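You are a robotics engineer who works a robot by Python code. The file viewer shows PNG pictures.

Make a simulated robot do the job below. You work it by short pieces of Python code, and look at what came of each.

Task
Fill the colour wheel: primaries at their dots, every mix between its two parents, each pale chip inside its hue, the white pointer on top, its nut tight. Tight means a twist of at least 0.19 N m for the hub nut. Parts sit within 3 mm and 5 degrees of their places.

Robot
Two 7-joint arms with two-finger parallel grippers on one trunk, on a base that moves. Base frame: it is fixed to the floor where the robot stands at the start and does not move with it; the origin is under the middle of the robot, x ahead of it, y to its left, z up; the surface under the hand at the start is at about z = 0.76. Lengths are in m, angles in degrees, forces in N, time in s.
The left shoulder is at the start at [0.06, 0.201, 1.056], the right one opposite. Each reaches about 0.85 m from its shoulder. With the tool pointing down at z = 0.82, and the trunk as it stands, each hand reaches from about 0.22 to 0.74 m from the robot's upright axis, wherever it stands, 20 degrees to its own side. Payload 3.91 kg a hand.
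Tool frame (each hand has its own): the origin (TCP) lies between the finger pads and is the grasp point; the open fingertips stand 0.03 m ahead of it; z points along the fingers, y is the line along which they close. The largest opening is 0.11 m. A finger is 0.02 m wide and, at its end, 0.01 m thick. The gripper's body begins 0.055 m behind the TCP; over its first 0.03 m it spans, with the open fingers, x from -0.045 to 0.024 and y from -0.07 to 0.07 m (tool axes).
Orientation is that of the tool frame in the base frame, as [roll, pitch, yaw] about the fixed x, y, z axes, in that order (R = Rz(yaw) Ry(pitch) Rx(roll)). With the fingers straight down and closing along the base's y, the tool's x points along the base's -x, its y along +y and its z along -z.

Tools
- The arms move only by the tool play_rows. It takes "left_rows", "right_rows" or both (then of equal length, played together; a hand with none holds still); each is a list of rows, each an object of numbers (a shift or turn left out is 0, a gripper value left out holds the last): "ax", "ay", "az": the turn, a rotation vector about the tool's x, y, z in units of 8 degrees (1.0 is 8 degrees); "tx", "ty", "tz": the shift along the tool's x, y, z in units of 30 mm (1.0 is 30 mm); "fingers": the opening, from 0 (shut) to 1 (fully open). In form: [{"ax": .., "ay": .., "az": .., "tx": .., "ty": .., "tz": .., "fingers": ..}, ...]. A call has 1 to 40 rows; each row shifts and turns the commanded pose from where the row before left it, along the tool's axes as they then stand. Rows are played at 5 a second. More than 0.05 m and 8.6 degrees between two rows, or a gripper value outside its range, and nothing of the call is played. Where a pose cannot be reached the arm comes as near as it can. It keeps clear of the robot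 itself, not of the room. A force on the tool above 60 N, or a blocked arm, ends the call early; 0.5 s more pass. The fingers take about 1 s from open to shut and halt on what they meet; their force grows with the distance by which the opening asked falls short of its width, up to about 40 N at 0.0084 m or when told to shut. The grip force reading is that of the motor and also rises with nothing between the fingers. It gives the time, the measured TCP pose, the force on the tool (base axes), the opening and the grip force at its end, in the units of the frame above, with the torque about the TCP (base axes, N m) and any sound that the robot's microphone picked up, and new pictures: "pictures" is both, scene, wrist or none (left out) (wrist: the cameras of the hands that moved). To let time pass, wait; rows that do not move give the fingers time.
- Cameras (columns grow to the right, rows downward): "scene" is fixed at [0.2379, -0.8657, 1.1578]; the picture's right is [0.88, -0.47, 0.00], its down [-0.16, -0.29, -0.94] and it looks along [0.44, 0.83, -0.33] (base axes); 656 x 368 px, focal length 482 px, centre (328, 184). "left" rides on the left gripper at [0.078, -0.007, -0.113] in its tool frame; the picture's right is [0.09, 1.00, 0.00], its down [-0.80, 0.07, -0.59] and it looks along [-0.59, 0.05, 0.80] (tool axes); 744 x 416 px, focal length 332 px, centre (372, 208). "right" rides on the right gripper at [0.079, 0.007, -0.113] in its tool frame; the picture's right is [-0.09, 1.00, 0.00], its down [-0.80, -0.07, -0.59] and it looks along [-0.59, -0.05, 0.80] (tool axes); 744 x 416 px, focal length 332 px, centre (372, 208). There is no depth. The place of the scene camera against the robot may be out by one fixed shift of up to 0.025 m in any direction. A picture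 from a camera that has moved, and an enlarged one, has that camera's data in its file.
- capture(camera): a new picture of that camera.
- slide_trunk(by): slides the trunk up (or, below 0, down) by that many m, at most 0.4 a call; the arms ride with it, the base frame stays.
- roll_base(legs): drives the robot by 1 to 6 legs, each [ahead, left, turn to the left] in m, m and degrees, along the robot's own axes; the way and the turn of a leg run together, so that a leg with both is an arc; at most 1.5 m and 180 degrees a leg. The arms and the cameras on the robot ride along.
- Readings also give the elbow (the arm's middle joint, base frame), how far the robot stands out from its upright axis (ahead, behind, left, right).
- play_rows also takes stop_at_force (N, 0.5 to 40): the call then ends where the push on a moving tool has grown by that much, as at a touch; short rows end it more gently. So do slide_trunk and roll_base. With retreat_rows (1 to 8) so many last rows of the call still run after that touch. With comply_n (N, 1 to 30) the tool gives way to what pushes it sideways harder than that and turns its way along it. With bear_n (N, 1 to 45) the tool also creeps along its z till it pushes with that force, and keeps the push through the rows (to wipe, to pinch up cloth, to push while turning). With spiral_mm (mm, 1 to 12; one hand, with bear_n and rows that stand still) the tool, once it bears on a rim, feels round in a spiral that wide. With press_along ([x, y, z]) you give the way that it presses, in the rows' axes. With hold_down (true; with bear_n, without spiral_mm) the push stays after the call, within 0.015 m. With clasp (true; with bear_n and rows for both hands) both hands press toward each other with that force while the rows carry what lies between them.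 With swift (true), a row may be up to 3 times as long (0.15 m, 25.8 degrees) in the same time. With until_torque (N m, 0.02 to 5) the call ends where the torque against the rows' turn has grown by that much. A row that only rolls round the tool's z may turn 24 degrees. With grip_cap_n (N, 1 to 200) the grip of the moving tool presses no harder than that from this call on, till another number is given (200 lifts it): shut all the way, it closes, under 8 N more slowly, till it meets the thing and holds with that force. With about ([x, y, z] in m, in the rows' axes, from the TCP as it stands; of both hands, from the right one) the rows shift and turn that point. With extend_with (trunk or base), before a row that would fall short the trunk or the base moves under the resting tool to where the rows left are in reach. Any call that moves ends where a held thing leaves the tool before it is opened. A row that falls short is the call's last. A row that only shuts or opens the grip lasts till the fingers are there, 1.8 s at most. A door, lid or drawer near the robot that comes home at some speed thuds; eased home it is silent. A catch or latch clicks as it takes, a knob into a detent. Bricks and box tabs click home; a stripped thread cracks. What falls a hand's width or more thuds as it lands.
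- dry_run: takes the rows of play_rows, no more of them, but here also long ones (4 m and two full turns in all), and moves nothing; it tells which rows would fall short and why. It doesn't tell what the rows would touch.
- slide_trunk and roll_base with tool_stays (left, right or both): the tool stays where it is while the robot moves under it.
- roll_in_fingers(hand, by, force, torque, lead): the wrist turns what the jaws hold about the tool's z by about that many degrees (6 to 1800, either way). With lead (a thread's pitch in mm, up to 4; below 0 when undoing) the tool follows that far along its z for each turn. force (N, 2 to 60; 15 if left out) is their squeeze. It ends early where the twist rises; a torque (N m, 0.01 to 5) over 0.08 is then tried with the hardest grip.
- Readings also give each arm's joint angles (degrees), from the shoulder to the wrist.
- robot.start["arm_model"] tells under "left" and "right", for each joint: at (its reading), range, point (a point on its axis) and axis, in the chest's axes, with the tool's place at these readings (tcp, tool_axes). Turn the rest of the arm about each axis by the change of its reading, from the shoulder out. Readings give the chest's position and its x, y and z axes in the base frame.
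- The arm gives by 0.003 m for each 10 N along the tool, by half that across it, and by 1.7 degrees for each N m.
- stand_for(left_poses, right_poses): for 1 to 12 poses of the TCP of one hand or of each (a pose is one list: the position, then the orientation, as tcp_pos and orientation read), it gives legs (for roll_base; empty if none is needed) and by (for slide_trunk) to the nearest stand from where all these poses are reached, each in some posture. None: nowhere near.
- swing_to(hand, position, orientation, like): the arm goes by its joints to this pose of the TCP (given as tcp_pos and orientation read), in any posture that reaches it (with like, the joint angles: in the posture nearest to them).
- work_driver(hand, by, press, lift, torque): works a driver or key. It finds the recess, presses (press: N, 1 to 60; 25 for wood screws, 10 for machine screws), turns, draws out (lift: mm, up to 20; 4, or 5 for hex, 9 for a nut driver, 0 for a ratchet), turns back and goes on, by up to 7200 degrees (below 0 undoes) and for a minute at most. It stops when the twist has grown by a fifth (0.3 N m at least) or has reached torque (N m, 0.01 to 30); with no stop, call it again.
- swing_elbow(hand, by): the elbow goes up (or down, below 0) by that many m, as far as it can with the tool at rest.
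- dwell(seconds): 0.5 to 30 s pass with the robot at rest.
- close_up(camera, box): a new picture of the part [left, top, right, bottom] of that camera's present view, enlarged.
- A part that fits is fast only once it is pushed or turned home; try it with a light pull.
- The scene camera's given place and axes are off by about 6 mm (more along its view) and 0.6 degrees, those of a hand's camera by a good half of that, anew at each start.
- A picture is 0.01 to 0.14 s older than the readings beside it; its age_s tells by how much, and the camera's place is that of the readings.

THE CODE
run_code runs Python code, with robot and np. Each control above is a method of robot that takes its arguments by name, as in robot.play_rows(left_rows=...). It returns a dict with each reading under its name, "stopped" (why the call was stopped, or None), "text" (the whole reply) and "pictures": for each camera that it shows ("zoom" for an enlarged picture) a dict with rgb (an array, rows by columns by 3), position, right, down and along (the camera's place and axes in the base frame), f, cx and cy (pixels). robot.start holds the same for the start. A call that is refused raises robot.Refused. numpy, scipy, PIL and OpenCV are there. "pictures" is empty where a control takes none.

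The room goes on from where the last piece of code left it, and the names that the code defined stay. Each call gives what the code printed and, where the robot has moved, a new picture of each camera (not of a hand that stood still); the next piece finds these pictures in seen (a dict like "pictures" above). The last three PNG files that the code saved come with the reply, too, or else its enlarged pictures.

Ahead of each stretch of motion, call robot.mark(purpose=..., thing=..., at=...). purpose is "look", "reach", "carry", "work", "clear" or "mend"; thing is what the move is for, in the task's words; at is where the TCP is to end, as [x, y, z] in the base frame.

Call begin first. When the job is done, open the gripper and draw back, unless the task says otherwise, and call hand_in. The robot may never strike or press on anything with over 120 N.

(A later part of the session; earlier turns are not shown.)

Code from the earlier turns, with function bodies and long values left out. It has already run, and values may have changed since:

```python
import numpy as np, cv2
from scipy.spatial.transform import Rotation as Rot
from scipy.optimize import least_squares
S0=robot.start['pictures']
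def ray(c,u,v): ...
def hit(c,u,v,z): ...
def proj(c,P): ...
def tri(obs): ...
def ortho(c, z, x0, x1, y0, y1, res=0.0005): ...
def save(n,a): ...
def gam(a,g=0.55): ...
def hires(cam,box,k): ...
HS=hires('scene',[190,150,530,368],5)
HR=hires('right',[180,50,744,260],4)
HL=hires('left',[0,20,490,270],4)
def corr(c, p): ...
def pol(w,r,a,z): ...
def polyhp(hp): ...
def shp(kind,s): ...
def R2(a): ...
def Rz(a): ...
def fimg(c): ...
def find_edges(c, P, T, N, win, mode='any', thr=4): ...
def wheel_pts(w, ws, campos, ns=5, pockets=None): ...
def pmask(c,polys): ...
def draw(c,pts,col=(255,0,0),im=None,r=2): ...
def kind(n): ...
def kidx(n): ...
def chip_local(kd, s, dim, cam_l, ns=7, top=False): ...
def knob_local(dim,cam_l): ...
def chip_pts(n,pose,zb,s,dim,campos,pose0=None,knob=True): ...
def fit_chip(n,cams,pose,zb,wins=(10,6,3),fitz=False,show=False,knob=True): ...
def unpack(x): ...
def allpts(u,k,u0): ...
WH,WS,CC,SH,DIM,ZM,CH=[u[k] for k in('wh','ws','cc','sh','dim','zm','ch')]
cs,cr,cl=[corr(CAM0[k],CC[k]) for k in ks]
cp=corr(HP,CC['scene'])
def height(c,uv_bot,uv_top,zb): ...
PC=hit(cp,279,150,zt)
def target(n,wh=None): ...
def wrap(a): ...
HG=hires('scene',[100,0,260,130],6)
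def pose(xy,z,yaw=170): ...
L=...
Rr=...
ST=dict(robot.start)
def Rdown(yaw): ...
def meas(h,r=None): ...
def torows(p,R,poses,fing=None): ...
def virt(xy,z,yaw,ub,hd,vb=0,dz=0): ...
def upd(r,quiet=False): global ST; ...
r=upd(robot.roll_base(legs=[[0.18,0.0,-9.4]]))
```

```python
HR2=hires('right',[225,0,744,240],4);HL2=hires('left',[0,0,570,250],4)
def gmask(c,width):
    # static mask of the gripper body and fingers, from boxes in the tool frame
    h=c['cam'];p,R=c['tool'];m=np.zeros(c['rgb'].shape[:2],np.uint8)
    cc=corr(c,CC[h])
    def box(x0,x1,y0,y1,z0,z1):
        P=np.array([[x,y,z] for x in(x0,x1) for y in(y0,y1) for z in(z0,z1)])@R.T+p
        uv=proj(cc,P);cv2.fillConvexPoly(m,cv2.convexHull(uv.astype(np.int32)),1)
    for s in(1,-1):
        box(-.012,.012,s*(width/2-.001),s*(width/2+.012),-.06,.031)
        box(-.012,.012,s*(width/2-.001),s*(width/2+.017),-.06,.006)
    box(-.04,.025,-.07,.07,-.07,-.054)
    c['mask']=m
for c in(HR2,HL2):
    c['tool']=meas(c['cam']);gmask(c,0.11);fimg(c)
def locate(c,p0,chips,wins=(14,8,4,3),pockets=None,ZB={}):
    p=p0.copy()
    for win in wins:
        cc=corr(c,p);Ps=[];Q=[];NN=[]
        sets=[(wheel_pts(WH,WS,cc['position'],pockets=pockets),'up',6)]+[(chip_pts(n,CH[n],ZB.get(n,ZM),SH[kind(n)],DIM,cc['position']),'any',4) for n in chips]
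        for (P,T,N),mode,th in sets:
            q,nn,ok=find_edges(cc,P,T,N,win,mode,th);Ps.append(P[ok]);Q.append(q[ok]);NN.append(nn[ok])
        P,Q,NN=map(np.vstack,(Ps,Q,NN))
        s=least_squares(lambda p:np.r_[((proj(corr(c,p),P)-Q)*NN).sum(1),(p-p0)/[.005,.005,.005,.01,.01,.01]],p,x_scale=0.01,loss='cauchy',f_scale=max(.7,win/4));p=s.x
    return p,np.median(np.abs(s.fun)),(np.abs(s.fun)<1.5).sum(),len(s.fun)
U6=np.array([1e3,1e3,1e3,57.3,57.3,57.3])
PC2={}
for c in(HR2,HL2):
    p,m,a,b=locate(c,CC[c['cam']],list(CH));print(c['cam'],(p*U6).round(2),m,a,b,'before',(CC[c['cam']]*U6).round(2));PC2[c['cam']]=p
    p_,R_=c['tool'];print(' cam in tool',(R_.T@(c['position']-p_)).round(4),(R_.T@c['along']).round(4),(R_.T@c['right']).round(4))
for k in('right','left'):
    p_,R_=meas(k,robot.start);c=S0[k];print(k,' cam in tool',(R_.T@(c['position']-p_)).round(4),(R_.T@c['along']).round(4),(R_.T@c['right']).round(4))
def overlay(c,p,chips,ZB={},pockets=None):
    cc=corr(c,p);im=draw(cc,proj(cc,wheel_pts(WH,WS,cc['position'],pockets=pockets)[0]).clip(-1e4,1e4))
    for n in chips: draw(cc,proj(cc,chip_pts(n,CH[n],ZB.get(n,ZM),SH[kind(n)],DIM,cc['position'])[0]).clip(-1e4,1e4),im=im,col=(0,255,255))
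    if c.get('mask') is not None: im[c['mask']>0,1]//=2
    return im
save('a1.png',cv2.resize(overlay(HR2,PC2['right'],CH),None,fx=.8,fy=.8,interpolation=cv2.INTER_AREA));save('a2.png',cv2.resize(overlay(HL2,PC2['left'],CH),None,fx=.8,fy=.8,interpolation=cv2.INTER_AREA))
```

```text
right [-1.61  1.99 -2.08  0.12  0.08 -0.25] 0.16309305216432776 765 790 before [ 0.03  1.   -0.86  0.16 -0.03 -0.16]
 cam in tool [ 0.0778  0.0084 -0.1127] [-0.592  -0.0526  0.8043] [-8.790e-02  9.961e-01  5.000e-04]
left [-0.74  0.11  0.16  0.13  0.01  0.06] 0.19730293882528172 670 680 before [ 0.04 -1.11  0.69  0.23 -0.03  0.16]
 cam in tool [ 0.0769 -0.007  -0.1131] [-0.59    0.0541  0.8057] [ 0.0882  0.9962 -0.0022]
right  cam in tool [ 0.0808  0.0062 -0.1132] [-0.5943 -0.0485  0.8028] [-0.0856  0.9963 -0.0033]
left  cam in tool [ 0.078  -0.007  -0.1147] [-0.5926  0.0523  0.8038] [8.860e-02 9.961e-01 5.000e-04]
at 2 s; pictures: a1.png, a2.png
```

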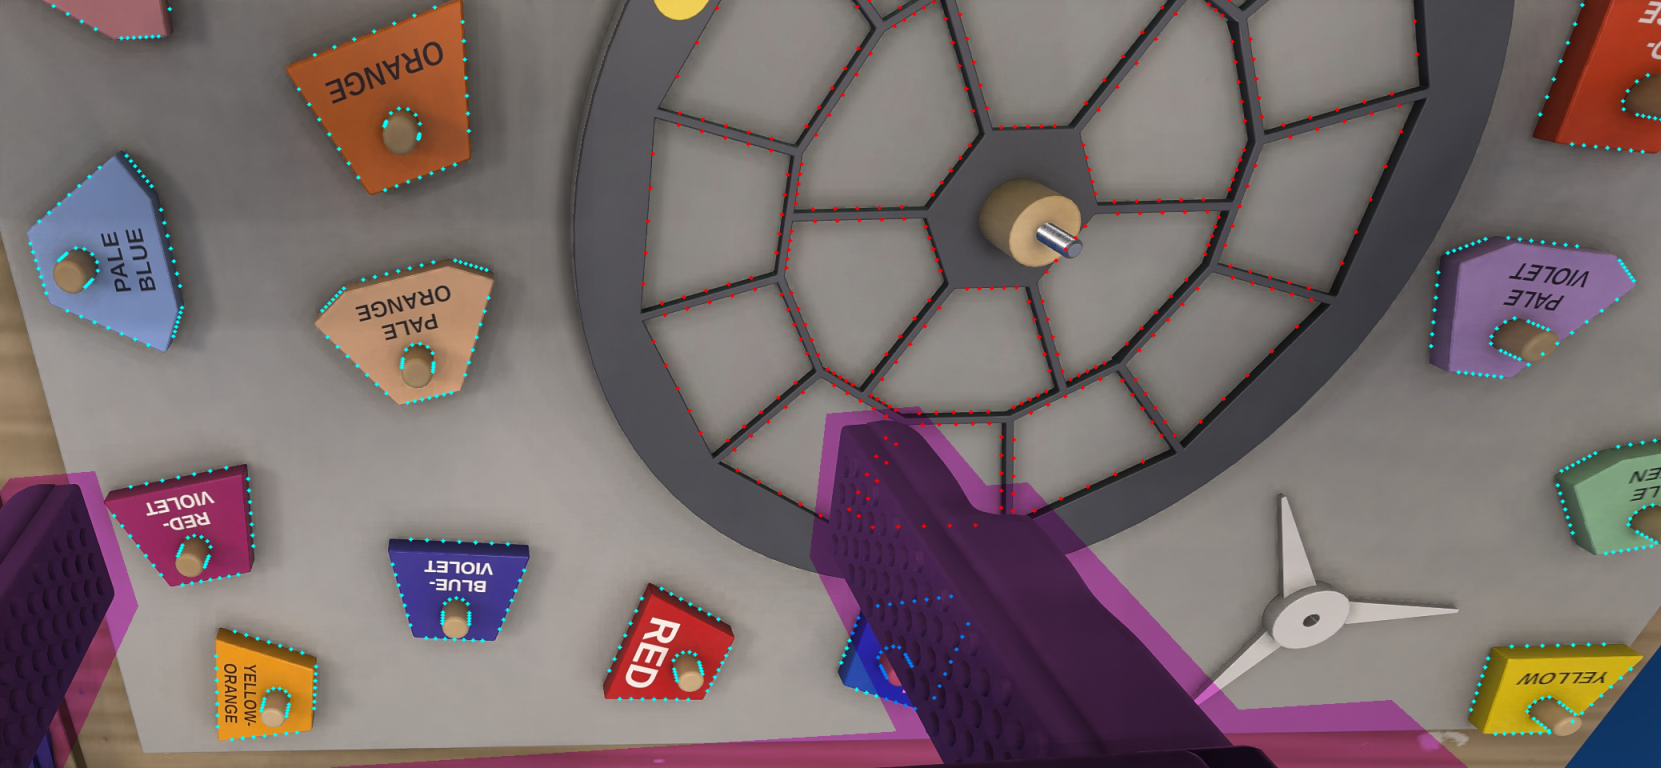

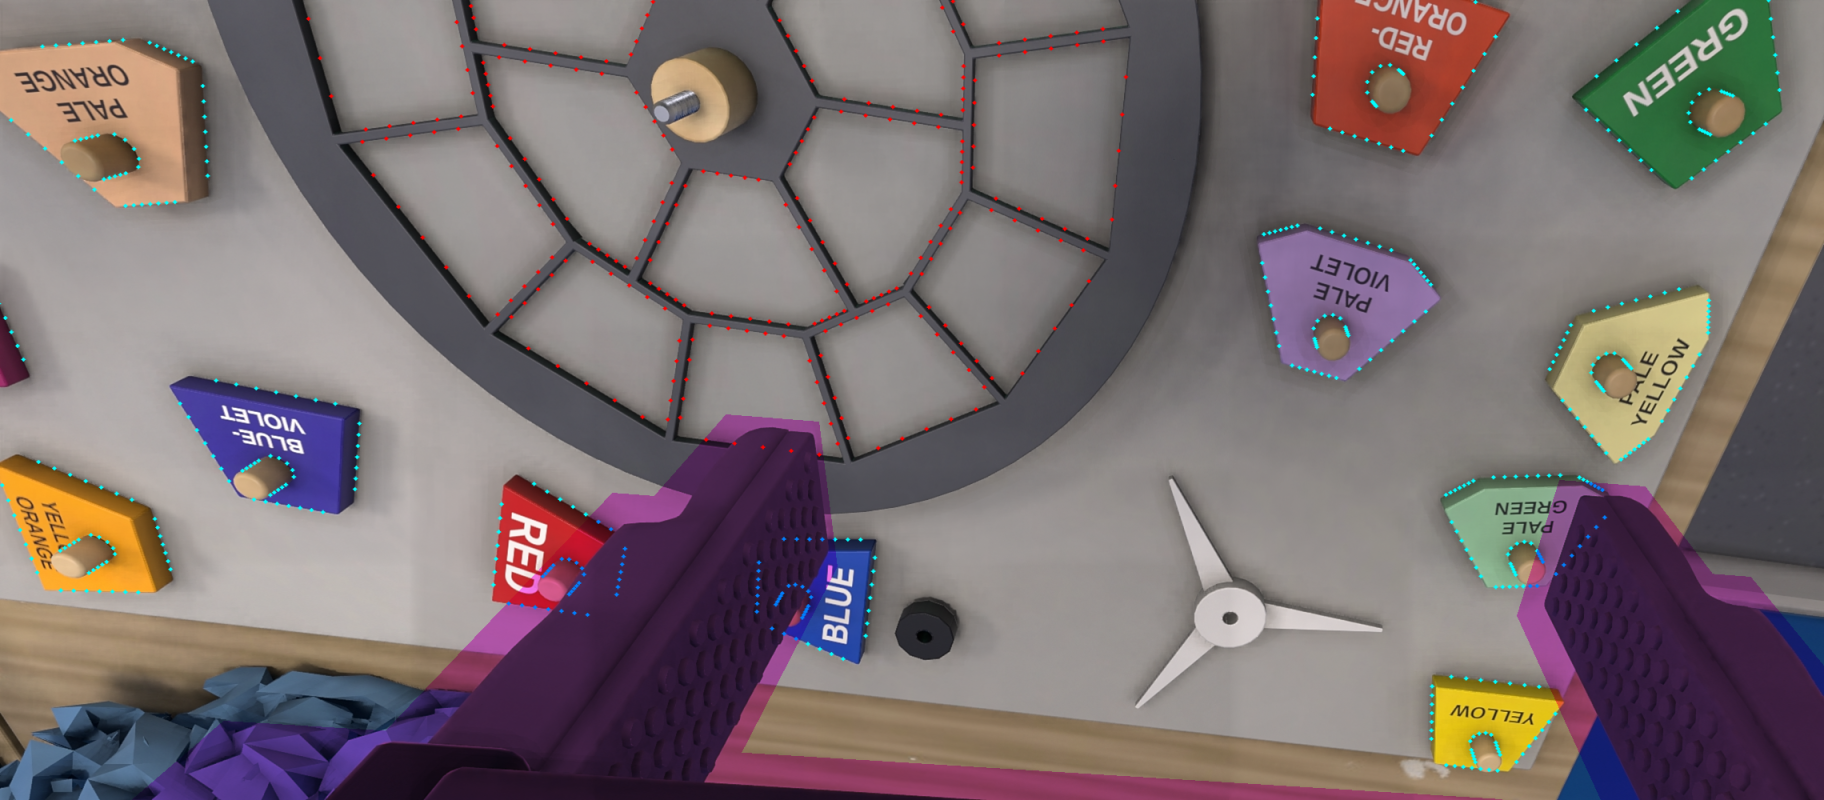

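```python
FR=[hires('right',[200,140,290,220],6),hires('right',[465,120,555,200],6)]
FL=[hires('left',[195,120,285,200],6),hires('left',[465,140,555,220],6)]
save('a1.png',gam(np.hstack([f['rgb'] for f in FR]),.7));save('a2.png',gam(np.hstack([f['rgb'] for f in FL]),.7))
```

```text
at 2 s; pictures: a1.png, a2.png
```

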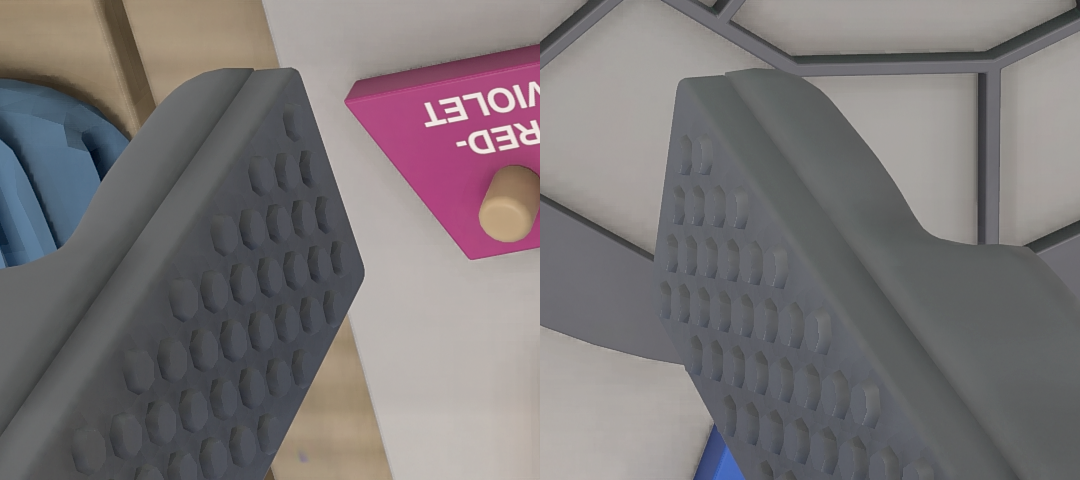

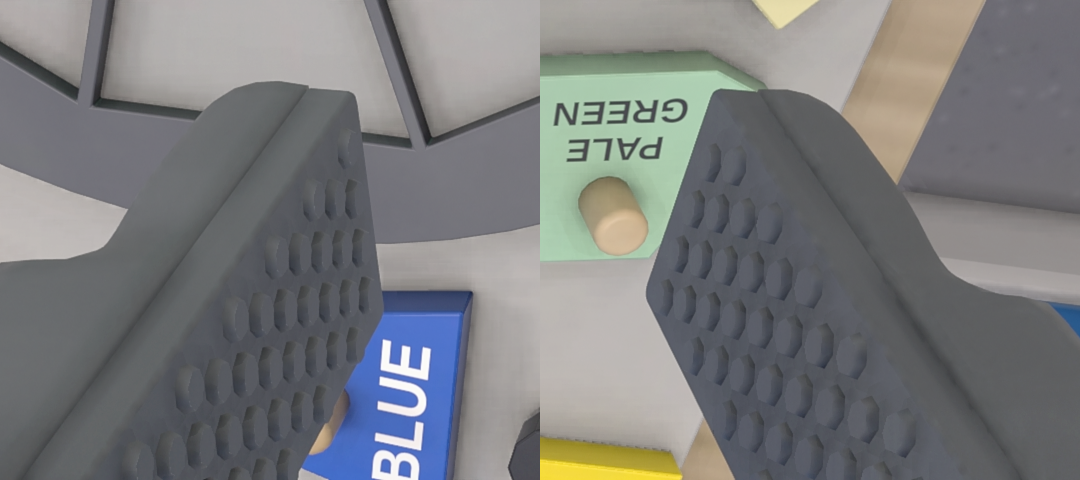

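```python
def nomM(h):
    a=np.array([-0.5949,0,0.8038]);r=np.array([0,1.,0]);d=np.cross(a,r)
    return Rz(np.radians(5 if h=='right' else -5))@np.stack([r,d,a],1)
CT={}
for h,F,uv in(('right',FR,[(298,68),(365,273),(139,79),(111,290)]),('left',FL,[(354,92),(383,307),(174,89),(105,294)])):
    rv=(CC[h][3:]+PC2[h][3:])/2
    M=nomM(h)@Rot.from_rotvec(rv).as_matrix()
    def res(x):
        out=[]
        for i,(sx,sy) in enumerate([(1,-1),(-1,-1),(1,1),(-1,1)]):
            f=F[i//2];c=dict(position=x[:3],right=M[:,0],down=M[:,1],along=M[:,2],f=f['f'],cx=f['cx'],cy=f['cy'])
            out+=list(proj(c,[sx*x[3],sy*0.055,0.03])-uv[i])
        return np.array(out)
    s=least_squares(res,[0.079,0,-0.113,0.01]);print(h,s.x.round(4),s.fun.round(1))
    CT[h]=(s.x[:3],M)
def tool_from_cam(c):
    t,M=CT[c['cam']];Mc=np.stack([c['right'],c['down'],c['along']],1);R=Mc@M.T
    return c['position']-R@t,R
def eul(R): return Rot.from_matrix(R).as_euler('xyz',degrees=True)
for c,p in((HR,CC['right']),(HL,CC['left']),(HR2,PC2['right']),(HL2,PC2['left'])):
    q,Q=tool_from_cam(corr(c,p));m=meas(c['cam'],robot.start if c is HR or c is HL else None)
    print(c['cam'],q.round(4),eul(Q).round(2),'read',m[0],eul(m[1]).round(2),'diff',((q-m[0])*1e3).round(1))
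```

```text
right [ 0.0749  0.0082 -0.1106  0.0093] [-0.1  0.7 -0.1 -3.7  0.2 -0.6 -0.   3.5]
left [ 0.0756 -0.0078 -0.109   0.0094] [-0.3  2.  -0.2  4.5 -0.1 -2.2  0.7 -4.6]
right [ 0.3832 -0.2211  1.0678] [ 1.7994e+02 -1.0000e-02 -1.7998e+02] read [ 0.3886 -0.2194  1.0638] [-1.799e+02 -1.000e-01 -1.800e+02] diff [-5.4 -1.7  4. ]
left [0.4268 0.1167 1.0579] [-1.7998e+02 -5.0000e-02 -1.7997e+02] read [0.4298 0.116  1.0535] [-180.    0. -180.] diff [-3.   0.7  4.4]
right [ 0.5176 -0.2922  1.0692] [1.7990e+02 7.0000e-02 1.7113e+02] read [ 0.5205 -0.2912  1.0642] [1.799e+02 1.000e-01 1.711e+02] diff [-2.9 -1.   5. ]
left [0.6128 0.0347 1.0597] [1.7999e+02 7.0000e-02 1.7112e+02] read [0.6141 0.0341 1.0559] [-179.9    0.2  171. ] diff [-1.3  0.6  3.8]
at 2 s; pictures: none, as the robot has not moved
```

```python
HG=hires('scene',[255,55,345,130],8);cg=corr(HG,CC['scene']);im=gam(HG['rgb'],.7).copy()
for c,p in((HR2,PC2['right']),(HL2,PC2['left'])):
    q,Q=tool_from_cam(corr(c,p))
    P=np.array([[sx*.0093,sy*.055,.03] for sx in(1,-1) for sy in(1,-1)])@Q.T+q
    draw(cg,proj(cg,P),im=im,col=(255,0,0))
    cp_=corr(c,p)['position'];draw(cg,proj(cg,cp_+(P-cp_)*1.03),im=im,col=(0,255,0))
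save('a1.png',cv2.resize(im,None,fx=1.5,fy=1.5,interpolation=cv2.INTER_CUBIC))
```

```text
at 2 s; pictures: a1.png
```

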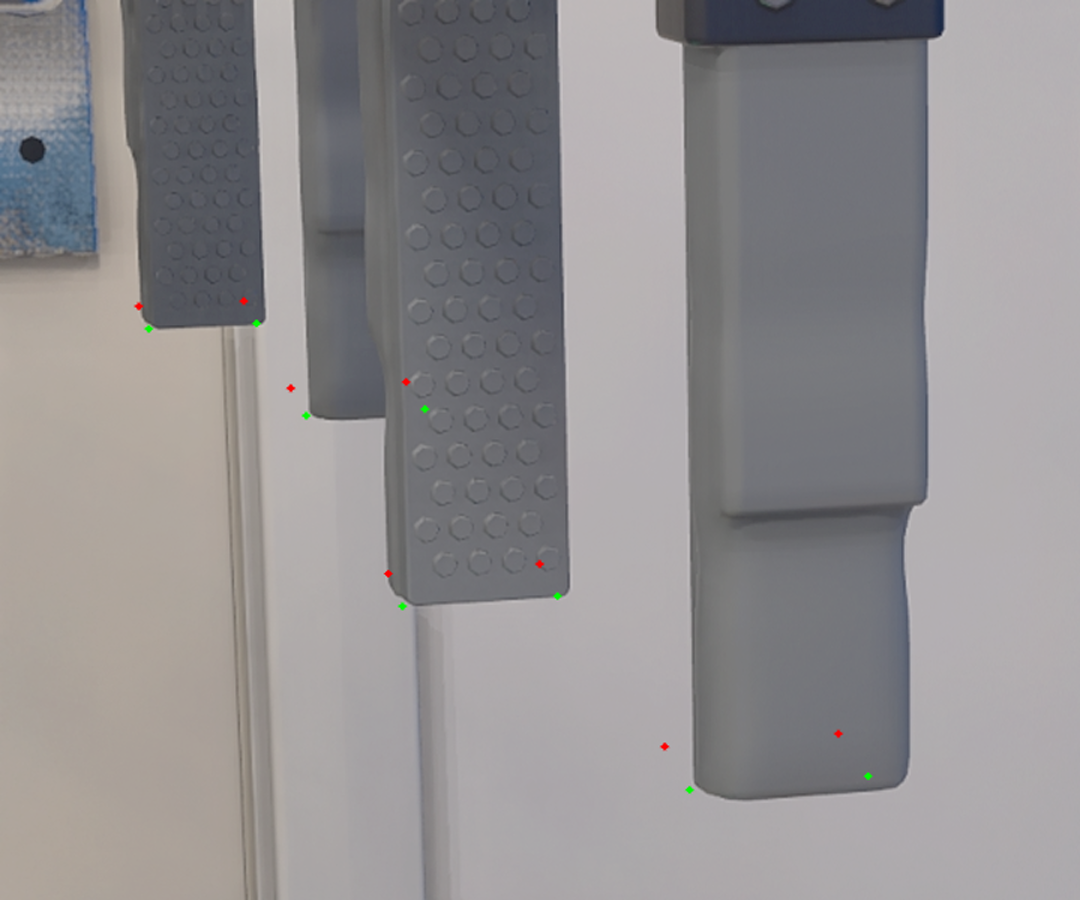

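```python
CT['right']=(np.array([0.0778,0.0084,-0.1146]),CT['right'][1]);CT['left']=(np.array([0.0784,-0.0080,-0.1132]),CT['left'][1])
SEQ={'left':['yellow','green','violet','red-orange','blue-green','pale yellow','pale green','pale violet'],
     'right':['red','blue','orange','yellow-orange','yellow-green','blue-violet','red-violet','pale red','pale orange','pale blue']}
SHO={'left':np.array([0.265,0.175]),'right':np.array([0.202,-0.222])}
def centre(h,xy):
    d=np.array(xy[:2])-SHO[h];return 180+0.6*np.degrees(np.arctan2(d[1],d[0]))-4+(-8 if h=='left' else 8)
YG={}
for h in SEQ:
    ys=np.arange(30,320,5.);cost=None;back=[];prev=np.array([171.]);pc=np.array([0.])
    for n in SEQ[h]:
        T=target(n);tau=wrap(np.degrees(T[2]-CH[n][2]));yp=ys+tau
        c=((ys-centre(h,CH[n]))/70)**4+((yp-centre(h,T))/70)**4+.5*((ys-centre(h,CH[n]))/70)**2+.5*((yp-centre(h,T))/70)**2
        rel=np.radians(ys)-CH[n][2]
        if kind(n)=='p': c+=1.5*np.sin(rel)**2
        if T[0]<0.51 and abs(T[1]+.1)<.1: c+=2*np.exp(-((yp-170)/35)**2)
        tot=pc[:,None]+(np.abs(prev[:,None]-ys[None])/80)**2+c[None]
        back.append(tot.argmin(0));pc=tot.min(0);prev=yp
    k=pc.argmin()
    for n,b in zip(SEQ[h][::-1],back[::-1]): YG[n]=ys[k];k=b[k]
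    for n in SEQ[h]:
        T=target(n);tau=wrap(np.degrees(T[2]-CH[n][2]));print(h,n,YG[n],round(YG[n]+tau),'cam rel. to outward',round(wrap(YG[n]-np.degrees(CH[n][2]))),'centres',round(centre(h,CH[n])),round(centre(h,T)))
cl2=corr(HL2,PC2['left']);cr2=corr(HR2,PC2['right'])
for n in CH:
    y,m,c=fit_chip(n,[cs,cr,cl,cr2,cl2],CH[n],ZM,wins=(4,3));print(n,((y[:2]-CH[n][:2])*1e3).round(1),np.degrees(y[2]-CH[n][2]).round(1),round(m,2),c);CH[n]=y[:3]
print('nut',tri([(cp,573,305),(cl2,924/.8,636/.8)]),'ptr',tri([(cp,279,150),(cl2,1230/.8,618/.8),(cr2,1311/.8,620.5/.8)]))
```

```text
left yellow 125.0 185 cam rel. to outward -43 centres 167 135
left green 175.0 127 cam rel. to outward -41 centres 171 138
left violet 220.0 88 cam rel. to outward 40 centres 173 150
left red-orange 70.0 227 cam rel. to outward -91 centres 160 143
left blue-green 80.0 224 cam rel. to outward 86 centres 159 142
left pale yellow 80.0 237 cam rel. to outward 9 centres 169 139
left pale green 185.0 175 cam rel. to outward 7 centres 167 141
left pale violet 200.0 88 cam rel. to outward 40 centres 160 146
right red 130.0 237 cam rel. to outward -111 centres 183 190
right blue 170.0 207 cam rel. to outward 100 centres 188 202
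right orange 135.0 238 cam rel. to outward -50 centres 174 186
right yellow-orange 195.0 203 cam rel. to outward -54 centres 171 186
right yellow-green 205.0 223 cam rel. to outward 25 centres 173 193
right blue-violet 240.0 155 cam rel. to outward 77 centres 176 200
right red-violet 260.0 99 cam rel. to outward 82 centres 168 194
right pale red 135.0 164 cam rel. to outward 176 centres 161 192
right pale orange 135.0 243 cam rel. to outward -45 centres 175 190
right pale blue 205.0 231 cam rel. to outward 124 centres 163 198
violet [-0. -0.] 0.0 0.12 123
green [-0.  0.] 0.1 0.24 160
blue-green [-0. -0.] -0.0 0.25 126
red-orange [0.1 0. ] -0.0 0.29 176
yellow [-0.1 -0. ] 0.1 0.19 124
blue [0.  0.1] 0.3 0.29 63
red [ 0. -0.] 0.1 0.14 96
blue-violet [-0. -0.] -0.0 0.27 176
yellow-orange [-0. -0.] 0.1 0.24 129
red-violet [-0. -0.] -0.0 0.21 118
orange [ 0.  -0.1] 0.0 0.25 135
yellow-green [-0. -0.] -0.0 0.28 78
pale orange [0. 0.] 0.1 0.24 227
pale red [0. 0.] -0.0 0.33 111
pale blue [0.1 0.1] -0.1 0.41 110
pale violet [-0.  -0.1] -0.2 0.22 192
pale yellow [0. 0.] -0.1 0.21 201
pale green [-0.  0.] 0.4 0.14 122
nut (array([ 0.79864124, -0.09828433,  0.77924382]), [array([-0.5,  0.4]), array([-0.1,  0.4])]) ptr (array([0.80188189, 0.03845177, 0.7742104 ]), [array([-0.3,  0.1]), array([-0. ,  0.2]), array([-0., -0.])])
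at 2 s; pictures: none, as the robot has not moved
```

```python
NUT=np.array([0.7986,-0.0983,0.7792]);PTR=np.array([0.8019,0.0385,0.7742])
ZF=WH[2]-WS[5]; TH=DIM[0]
ZG=ZM+TH+0.003+0.03       # TCP height at a knob on the mat
ZB={n:ZM for n in CH}; PLACED=[]
CMD={}
for c,p in((HR2,PC2['right']),(HL2,PC2['left'])): CMD[c['cam']]=tool_from_cam(corr(c,p))
def S(t): t=np.clip(t,0,1);return t*t*(3-2*t)
def S2(t,r=0.3):
    t=np.clip(t,0,1);g=np.linspace(0,1,401);v=S(g/r)*S((1-g)/r);c=np.r_[0,np.cumsum((v[1:]+v[:-1])/2)];return np.interp(t,g,c/c[-1])
def yawof(R,near=170): return near+wrap(np.degrees(np.arctan2(R[1,0],R[0,0]))-near)
def path(h,p1,yaw1,zc=None,a=2,b=3,nu=6,nd=7,N=None,via=None):
    p0,R0=CMD[h];p1=np.array(p1,float);y0=yawof(R0);E=R0@Rdown(y0).T;ev=Rot.from_matrix(E).as_rotvec()
    D=np.linalg.norm((p1-p0)[:2]);m=int(np.ceil(max(1.45*D/0.04,1.45*abs(yaw1-y0)/8.2,5)))
    if zc is None:
        a=0;m=max(m,int(np.ceil(1.5*abs(p1[2]-p0[2])/0.03))-b)
    N=N or a+m+b;out=[]
    for t in range(1,N+1):
        s=S2((t-a)/(N-a-b));xy=p0[:2]+s*(p1-p0)[:2]
        if via is not None: xy=xy+4*s*(1-s)*np.array(via)
        z=p0[2]+(p1[2]-p0[2])*S(t/N) if zc is None else p0[2]+(zc-p0[2])*S(t/nu)-(zc-p1[2])*S((t-N+nd)/nd)
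        out.append((np.r_[xy,z],Rot.from_rotvec(ev*(1-s)).as_matrix()@Rdown(y0+s*(yaw1-y0))))
    return out
def line(h,p1,R1,N):
    p0,R0=CMD[h];rv=Rot.from_matrix(R1@R0.T).as_rotvec()
    return [(p0+(p1-p0)*S(t/N),Rot.from_rotvec(rv*S(t/N)).as_matrix()@R0) for t in range(1,N+1)]
def brief(r,h): 
    print('t',r['clock'],h,'read',r[h+'_tcp_pos'],r[h+'_orientation'],'cmd',CMD[h][0].round(4),round(yawof(CMD[h][1]),1),'F',r[h+'_contact_force'],'w',r[h+'_gripper_width'],'g',r[h+'_grip_force'],'stop',r['stopped'],'q',r[h+'_joint angles'],'chest z',r['chest position'][2])
    for l in r['text'].split('\n'):
        if not l.startswith(('left_','right_','clock','trunk tr','robot x','stands out','chest')): print('   >>',l)
def play(plans,dry=True,**kw):
    args={h+'_rows':torows(*CMD[h],ps,fg) for h,(ps,fg) in plans.items()}
    if dry:
        d=robot.dry_run(**args)
        if not d['text'].startswith('every row is in reach'): raise RuntimeError(d['text'])
    r=upd(robot.play_rows(**args,**kw),True)
    for h,(ps,fg) in plans.items():
        CMD[h]=ps[-1] if r['stopped'] is None else meas(h)
        brief(r,h)
    return r
OPEN=0.030/0.11
pl=path('left',[*CH['yellow'][:2],ZG+0.035],YG['yellow'],b=2,N=16)
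pr=path('right',[*CH['red'][:2],ZG+0.075],YG['red'],b=2,N=16)
fg=[1+(OPEN-1)*S(t/10) for t in range(1,17)]
robot.mark(purpose='reach',thing='yellow chip (left hand), red chip (right hand)',at=[*map(float,CH['yellow'][:2]),float(ZG)])
r=play({'left':(pl,fg),'right':(pr,fg)})
```

```text
t 5.8 left read [0.882, 0.1581, 0.8446] [-179.9, 0.2, 125.2] cmd [0.8815 0.1571 0.8441] 125.0 F [0.1, -0.2, 0.5] w 0.0298 g 0.1 stop None q [7.4, 69.8, 1.5, 37.9, -22.5, 71.2, -45.8] chest z 1.0552
   >> left joints allow a turn about the tool's z of: [130.0, -230.0]
   >> right joints allow a turn about the tool's z of: [150.0, -250.0]
t 5.8 right read [0.7559, -0.2414, 0.8838] [-179.8, 0.1, 129.9] cmd [ 0.7561 -0.2441  0.8841] 130.0 F [0.4, 0.3, 0.2] w 0.0297 g 0.0 stop None q [-10.7, 58.6, -5.9, 64.1, -17.2, 61.2, 57.5] chest z 1.0552
   >> left joints allow a turn about the tool's z of: [130.0, -230.0]
   >> right joints allow a turn about the tool's z of: [150.0, -250.0]
at 6 s; pictures: scene, right, left
```

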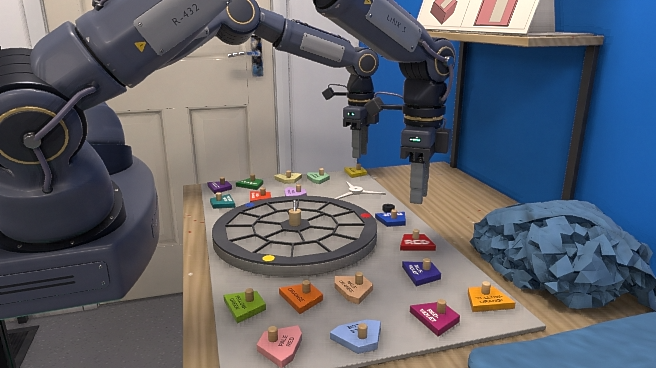

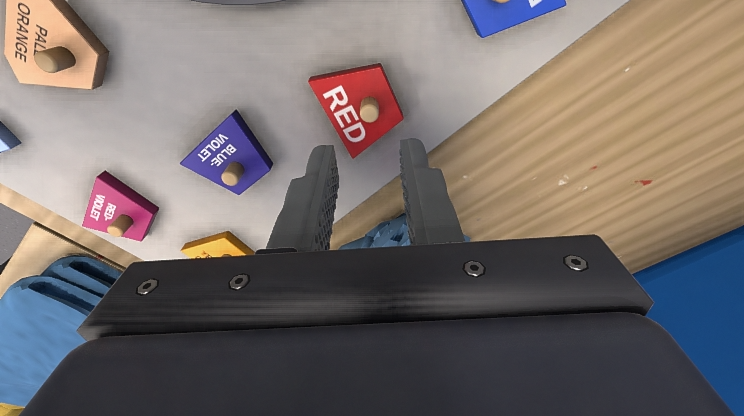

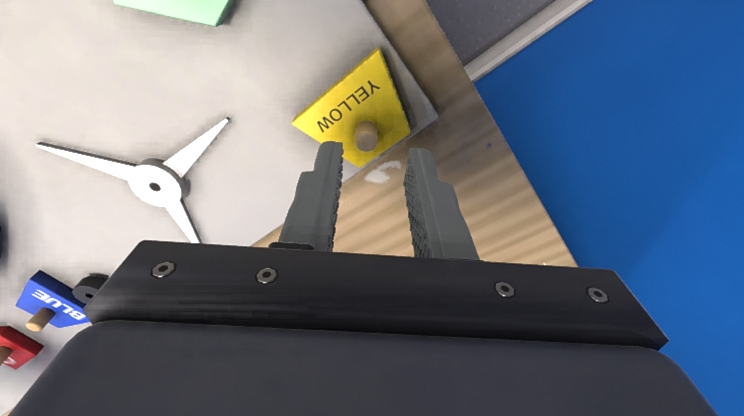

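```python
def cam_at(c,p,R):
    t,M=CT[c['cam']];d=dict(c);d['position']=p+R@t;d['right'],d['down'],d['along']=(R@M).T;return d
def fmask(c,width):
    cc=cam_at(c,np.zeros(3),np.eye(3));m=np.zeros(c['rgb'].shape[:2],np.uint8)
    def box(x0,x1,y0,y1,z0,z1):
        P=np.array([[x,y,z] for x in(x0,x1) for y in(y0,y1) for z in(z0,z1)])
        cv2.fillConvexPoly(m,cv2.convexHull(proj(cc,P).astype(np.int32)),1)
    for s in(1,-1):
        box(-.011,.0115,s*(width/2),s*(width/2+.013),-.06,.031)
        box(-.012,.0125,s*(width/2),s*(width/2+.0185),-.06,.007)
    box(-.04,.026,-.07,.07,-.07,-.054)
    return m
def prism_mask(cc,m,n,pose,zb,grow=0.0008,knob_only=False,body_only=False):
    if not knob_only:
        V=shp(kind(n),SH[kind(n)]+grow)@R2(pose[2]).T+pose[:2]
        P=np.vstack([np.c_[V,np.full(len(V),z)] for z in(zb,zb+TH+grow)])
        if ((P-cc['position'])@cc['along']).min()>0.03: cv2.fillConvexPoly(m,cv2.convexHull(proj(cc,P).astype(np.int32)),1)
    if not body_only: cyl_mask(cc,m,pose[:2],DIM[1]+grow,zb+TH,zb+TH+DIM[2])
def cyl_mask(cc,m,xy,r,z0,z1):
    a=np.linspace(0,2*np.pi,16,endpoint=False);P=np.vstack([np.c_[xy[0]+r*np.cos(a),xy[1]+r*np.sin(a),0*a+z] for z in(z0,z1)])
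    if ((P-cc['position'])@cc['along']).min()>0.03: cv2.fillConvexPoly(m,cv2.convexHull(proj(cc,P).astype(np.int32)),1)
def shot(h,box=(124,0,620,262),k=3):
    c=hires(h,list(box),k);fimg(c);c['gm']=fmask(c,ST[h+'_gripper_width']);return c
HELD={}   # hand -> (name, chip origin in tool frame, chip yaw minus tool yaw)
def held_pose(h,p,R):
    n,o,dy=HELD[h];q=p+R@o;return np.array([q[0],q[1],np.radians(yawof(R))+dy]),q[2]
def landmarks(cc,h,p,R,win,skip=()):
    base=cc['gm'].copy()
    if h in HELD:
        ps,zb=held_pose(h,p,R);prism_mask(cc,base,HELD[h][0],ps,zb,0.002);skip=(*skip,HELD[h][0])
    cyl_mask(cc,base,WH[:2],0.012,WH[2],0.817);cyl_mask(cc,base,WH[:2],0.004,0.817,0.838)
    sets=[];m=base.copy()
    for n in CH:
        if n not in skip: prism_mask(cc,m,n,CH[n],ZB[n])
    pk=[(kind(n),kidx(n)) for n in CH if n not in PLACED]
    if pk:
        cc['mask']=m;P,T,N=wheel_pts(WH,WS,cc['position'],ns=7,pockets=pk);q,nn,ok=find_edges(cc,P,T,N,win,'up',6);sets.append((P[ok],q[ok],nn[ok]))
    for n in CH:
        if n in skip or np.linalg.norm(CH[n][:2]-p[:2])>0.25: continue
        m=base.copy();dn=np.linalg.norm(CH[n][:2]-cc['position'][:2])
        for o in CH:
            if o!=n and o not in skip and np.linalg.norm(CH[o][:2]-CH[n][:2])<0.08 and np.linalg.norm(CH[o][:2]-cc['position'][:2])<dn: prism_mask(cc,m,o,CH[o],ZB[o],0.0003,knob_only=n in PLACED)
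        cc['mask']=m;P,T,N=cpts(n,CH[n],ZB[n],cc['position'],top=n in PLACED);q,nn,ok=find_edges(cc,P,T,N,win,'any',4);sets.append((P[ok],q[ok],nn[ok]))
    return [np.vstack([s[i] for s in sets]) for i in range(3)]
def cpts(n,pose,zb,campos,top=False,pose0=None,ns=9,knob=True):
    p0=pose if pose0 is None else pose0;cam_l=Rz(p0[2]).T@(campos-[p0[0],p0[1],zb])
    P,T,N=chip_local(kind(n),SH[kind(n)],DIM,cam_l,ns,top)
    if top:   # sides that face the camera show a bevel: keep only the far edges
        keep=((cam_l-P)*N).sum(1)<0;P,T,N=P[keep],T[keep],N[keep]
    if knob:
        a,b,c=knob_local(DIM,cam_l);P=np.vstack([P,a]);T=np.vstack([T,b]);N=np.vstack([N,c])
    R=Rz(pose[2]);return P@R.T+[pose[0],pose[1],zb],T@R.T,N@R.T
def localise(c,skip=(),wins=(14,8,4,3),verbose=True):
    h=c['cam'];p0,R0=CMD[h];x=np.zeros(6)
    f=lambda x:(p0+x[:3],Rot.from_rotvec(x[3:]).as_matrix()@R0)
    for win in wins:
        p,R=f(x);P,Q,NN=landmarks(cam_at(c,p,R),h,p,R,win,skip)
        s=least_squares(lambda x:np.r_[((proj(cam_at(c,*f(x)),P)-Q)*NN).sum(1),x/[.003,.003,.002,.002,.002,.002]],x,x_scale=0.01,loss='cauchy',f_scale=max(.7,win/4));x=s.x
    p,R=f(x);c['fit']=(P,Q)
    if verbose: print(' seen-cmd mm',(x[:3]*1e3).round(2),'deg',np.degrees(x[3:]).round(2),'med',np.median(np.abs(s.fun)).round(2),'inl',(np.abs(s.fun[:-6])<1.2).sum(),'/',len(P),' seen-read',((p-meas(h)[0])*1e3).round(1))
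    return p,R
def show(c,p,R,name='a1.png',extra=None):
    cc=cam_at(c,p,R);im=draw(cc,proj(cc,c['fit'][0]),col=(255,0,0))
    if extra is not None: draw(cc,proj(cc,extra),im=im,col=(0,255,255))
    save(name,im)
for h,nm in(('left','a1.png'),('right','a2.png')):
    c=shot(h);p,R=localise(c);CMD[h]=(p,R)
    show(c,p,R,nm,np.array([[sx*.0097,sy*.0165,.03] for sx in(1,-1) for sy in(1,-1)])@R.T+p)
```

```text
seen-cmd mm [ 1.75  0.37 -0.59] deg [0.01 0.03 0.51] med 0.62 inl 32 / 47  seen-read [ 1.2 -0.6 -1.1]
 seen-cmd mm [ 1.07 -1.09 -2.33] deg [-0.05 -0.03  0.01] med 0.37 inl 124 / 152  seen-read [ 1.3 -3.8 -2. ]
at 6 s; pictures: a1.png, a2.png
```

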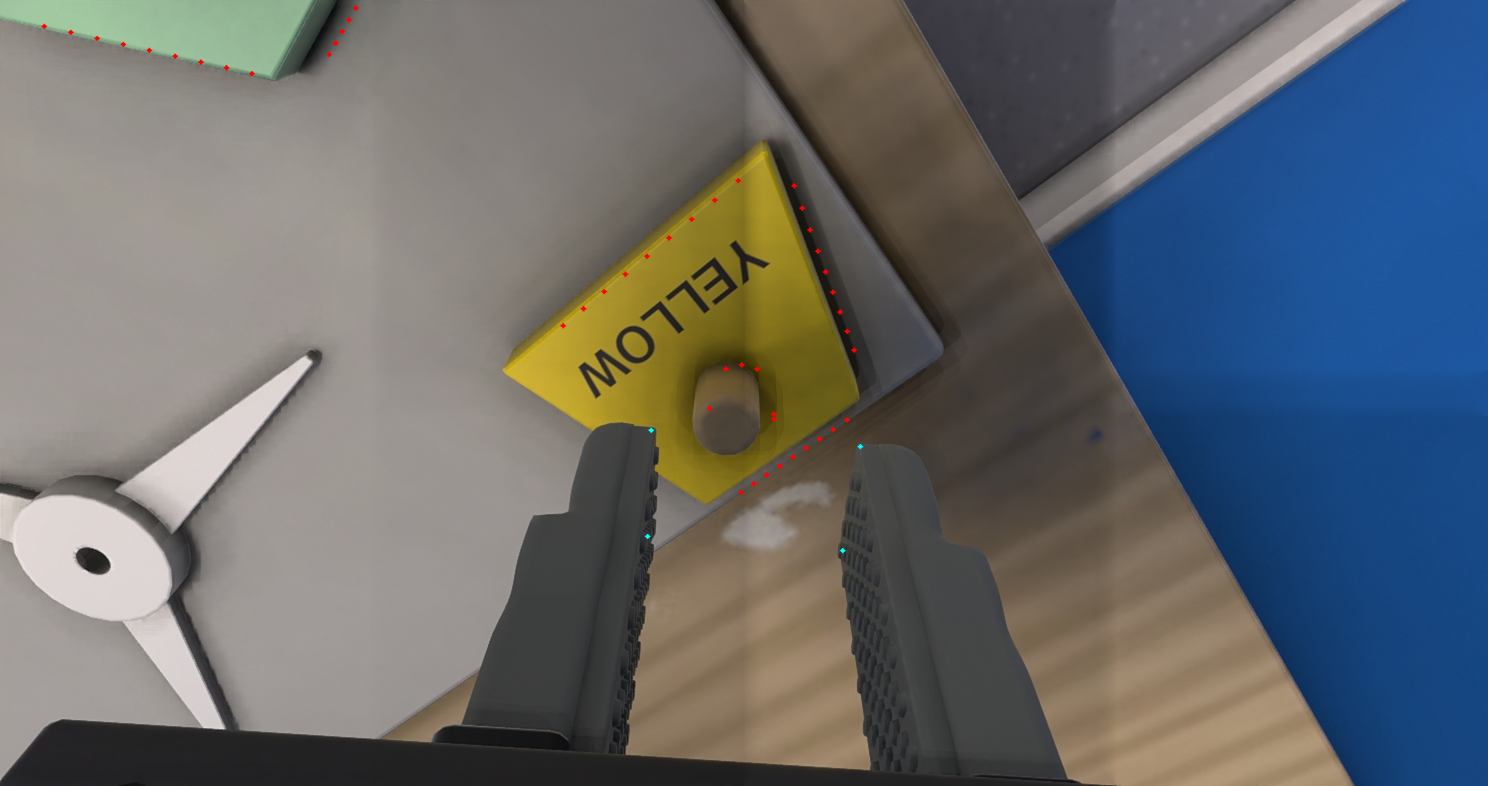

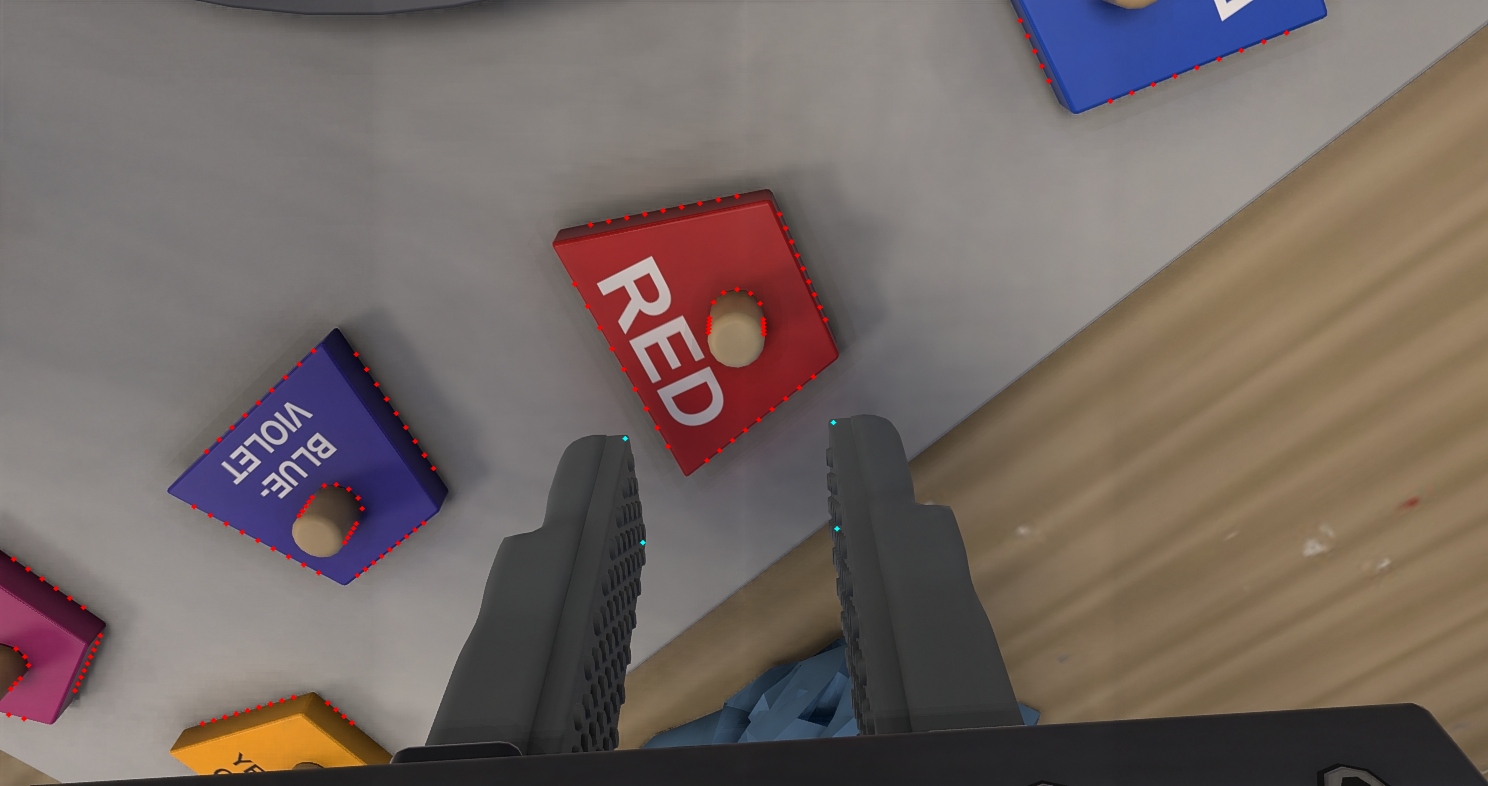

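```python
COL={}
for n in CH:
    V=shp(kind(n),SH[kind(n)]-0.002)@R2(CH[n][2]).T+CH[n][:2];m=np.zeros(HS['rgb'].shape[:2],np.uint8)
    cv2.fillConvexPoly(m,proj(cs,np.c_[V,np.full(len(V),ZM+TH)]).astype(np.int32),1)
    v=np.median(HS['rgb'][m>0],0);v=v/v.sum()-1/3;COL[n]=v/np.linalg.norm(v)
def chroma_edges(c,P,T,N,win,n):
    if 'ch' not in c or c['ch'] is None: raise RuntimeError
    d=dict(c);g=-(c['ch']@COL[n].astype(np.float32))*600;d['fl']=np.repeat(g[...,None],3,2)
    return find_edges(d,P,T,N,win,'up',2)
def prep(c):
    f=fimg(c);c['ch']=f/(f.sum(2,keepdims=True)+25)
    c['ch']-=c['ch'].mean(2,keepdims=True)
def shot(h,box=(124,0,620,262),k=3):
    c=hires(h,list(box),k);prep(c);c['gm']=fmask(c,ST[h+'_gripper_width']);return c
def chip_edges(cc,n,pose,zb,win,top=False):
    if win>5:
        P,T,N=cpts(n,pose,zb,cc['position'],top=top,knob=False);return (P,*chroma_edges(cc,P,T,N,win,n))
    P,T,N=cpts(n,pose,zb,cc['position'],top=top);return (P,*find_edges(cc,P,T,N,win,'any',4))
def landmarks(cc,h,p,R,win,skip=()):
    base=cc['gm'].copy()
    if h in HELD:
        ps,zb=held_pose(h,p,R);prism_mask(cc,base,HELD[h][0],ps,zb,0.002);skip=(*skip,HELD[h][0])
    cyl_mask(cc,base,WH[:2],0.012,WH[2],0.817);cyl_mask(cc,base,WH[:2],0.004,0.817,0.838)
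    sets=[];m=base.copy()
    for n in CH:
        if n not in skip: prism_mask(cc,m,n,CH[n],ZB[n])
    pk=[(kind(n),kidx(n)) for n in CH if n not in PLACED]
    if pk:
        cc['mask']=m;P,T,N=wheel_pts(WH,WS,cc['position'],ns=7,pockets=pk);q,nn,ok=find_edges(cc,P,T,N,win,'up',6);sets.append((P[ok],q[ok],nn[ok]))
    for n in CH:
        if n in skip or np.linalg.norm(CH[n][:2]-p[:2])>0.25: continue
        m=base.copy();dn=np.linalg.norm(CH[n][:2]-cc['position'][:2])
        for o in CH:
            if o!=n and o not in skip and np.linalg.norm(CH[o][:2]-CH[n][:2])<0.08 and np.linalg.norm(CH[o][:2]-cc['position'][:2])<dn: prism_mask(cc,m,o,CH[o],ZB[o],0.0003,knob_only=n in PLACED)
        cc['mask']=m;P,q,nn,ok=chip_edges(cc,n,CH[n],ZB[n],win,top=n in PLACED);sets.append((P[ok],q[ok],nn[ok]))
    return [np.vstack([s[i] for s in sets]) for i in range(3)]
CMD['left']=pl[-1];CMD['right']=pr[-1]
for h,nm in(('left','a1.png'),('right','a2.png')):
    c=shot(h);p,R=localise(c,wins=(24,14,8,4,3));CMD[h]=(p,R)
    show(c,p,R,nm)
```

```text
seen-cmd mm [ 6.32  0.63 -2.83] deg [-0.01  1.31 -0.26] med 0.71 inl 49 / 60  seen-read [ 5.8 -0.4 -3.3]
 seen-cmd mm [ 1.09 -1.1  -2.38] deg [-0.06 -0.02  0.01] med 0.4 inl 125 / 153  seen-read [ 1.3 -3.8 -2.1]
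at 6 s; pictures: a1.png, a2.png
```

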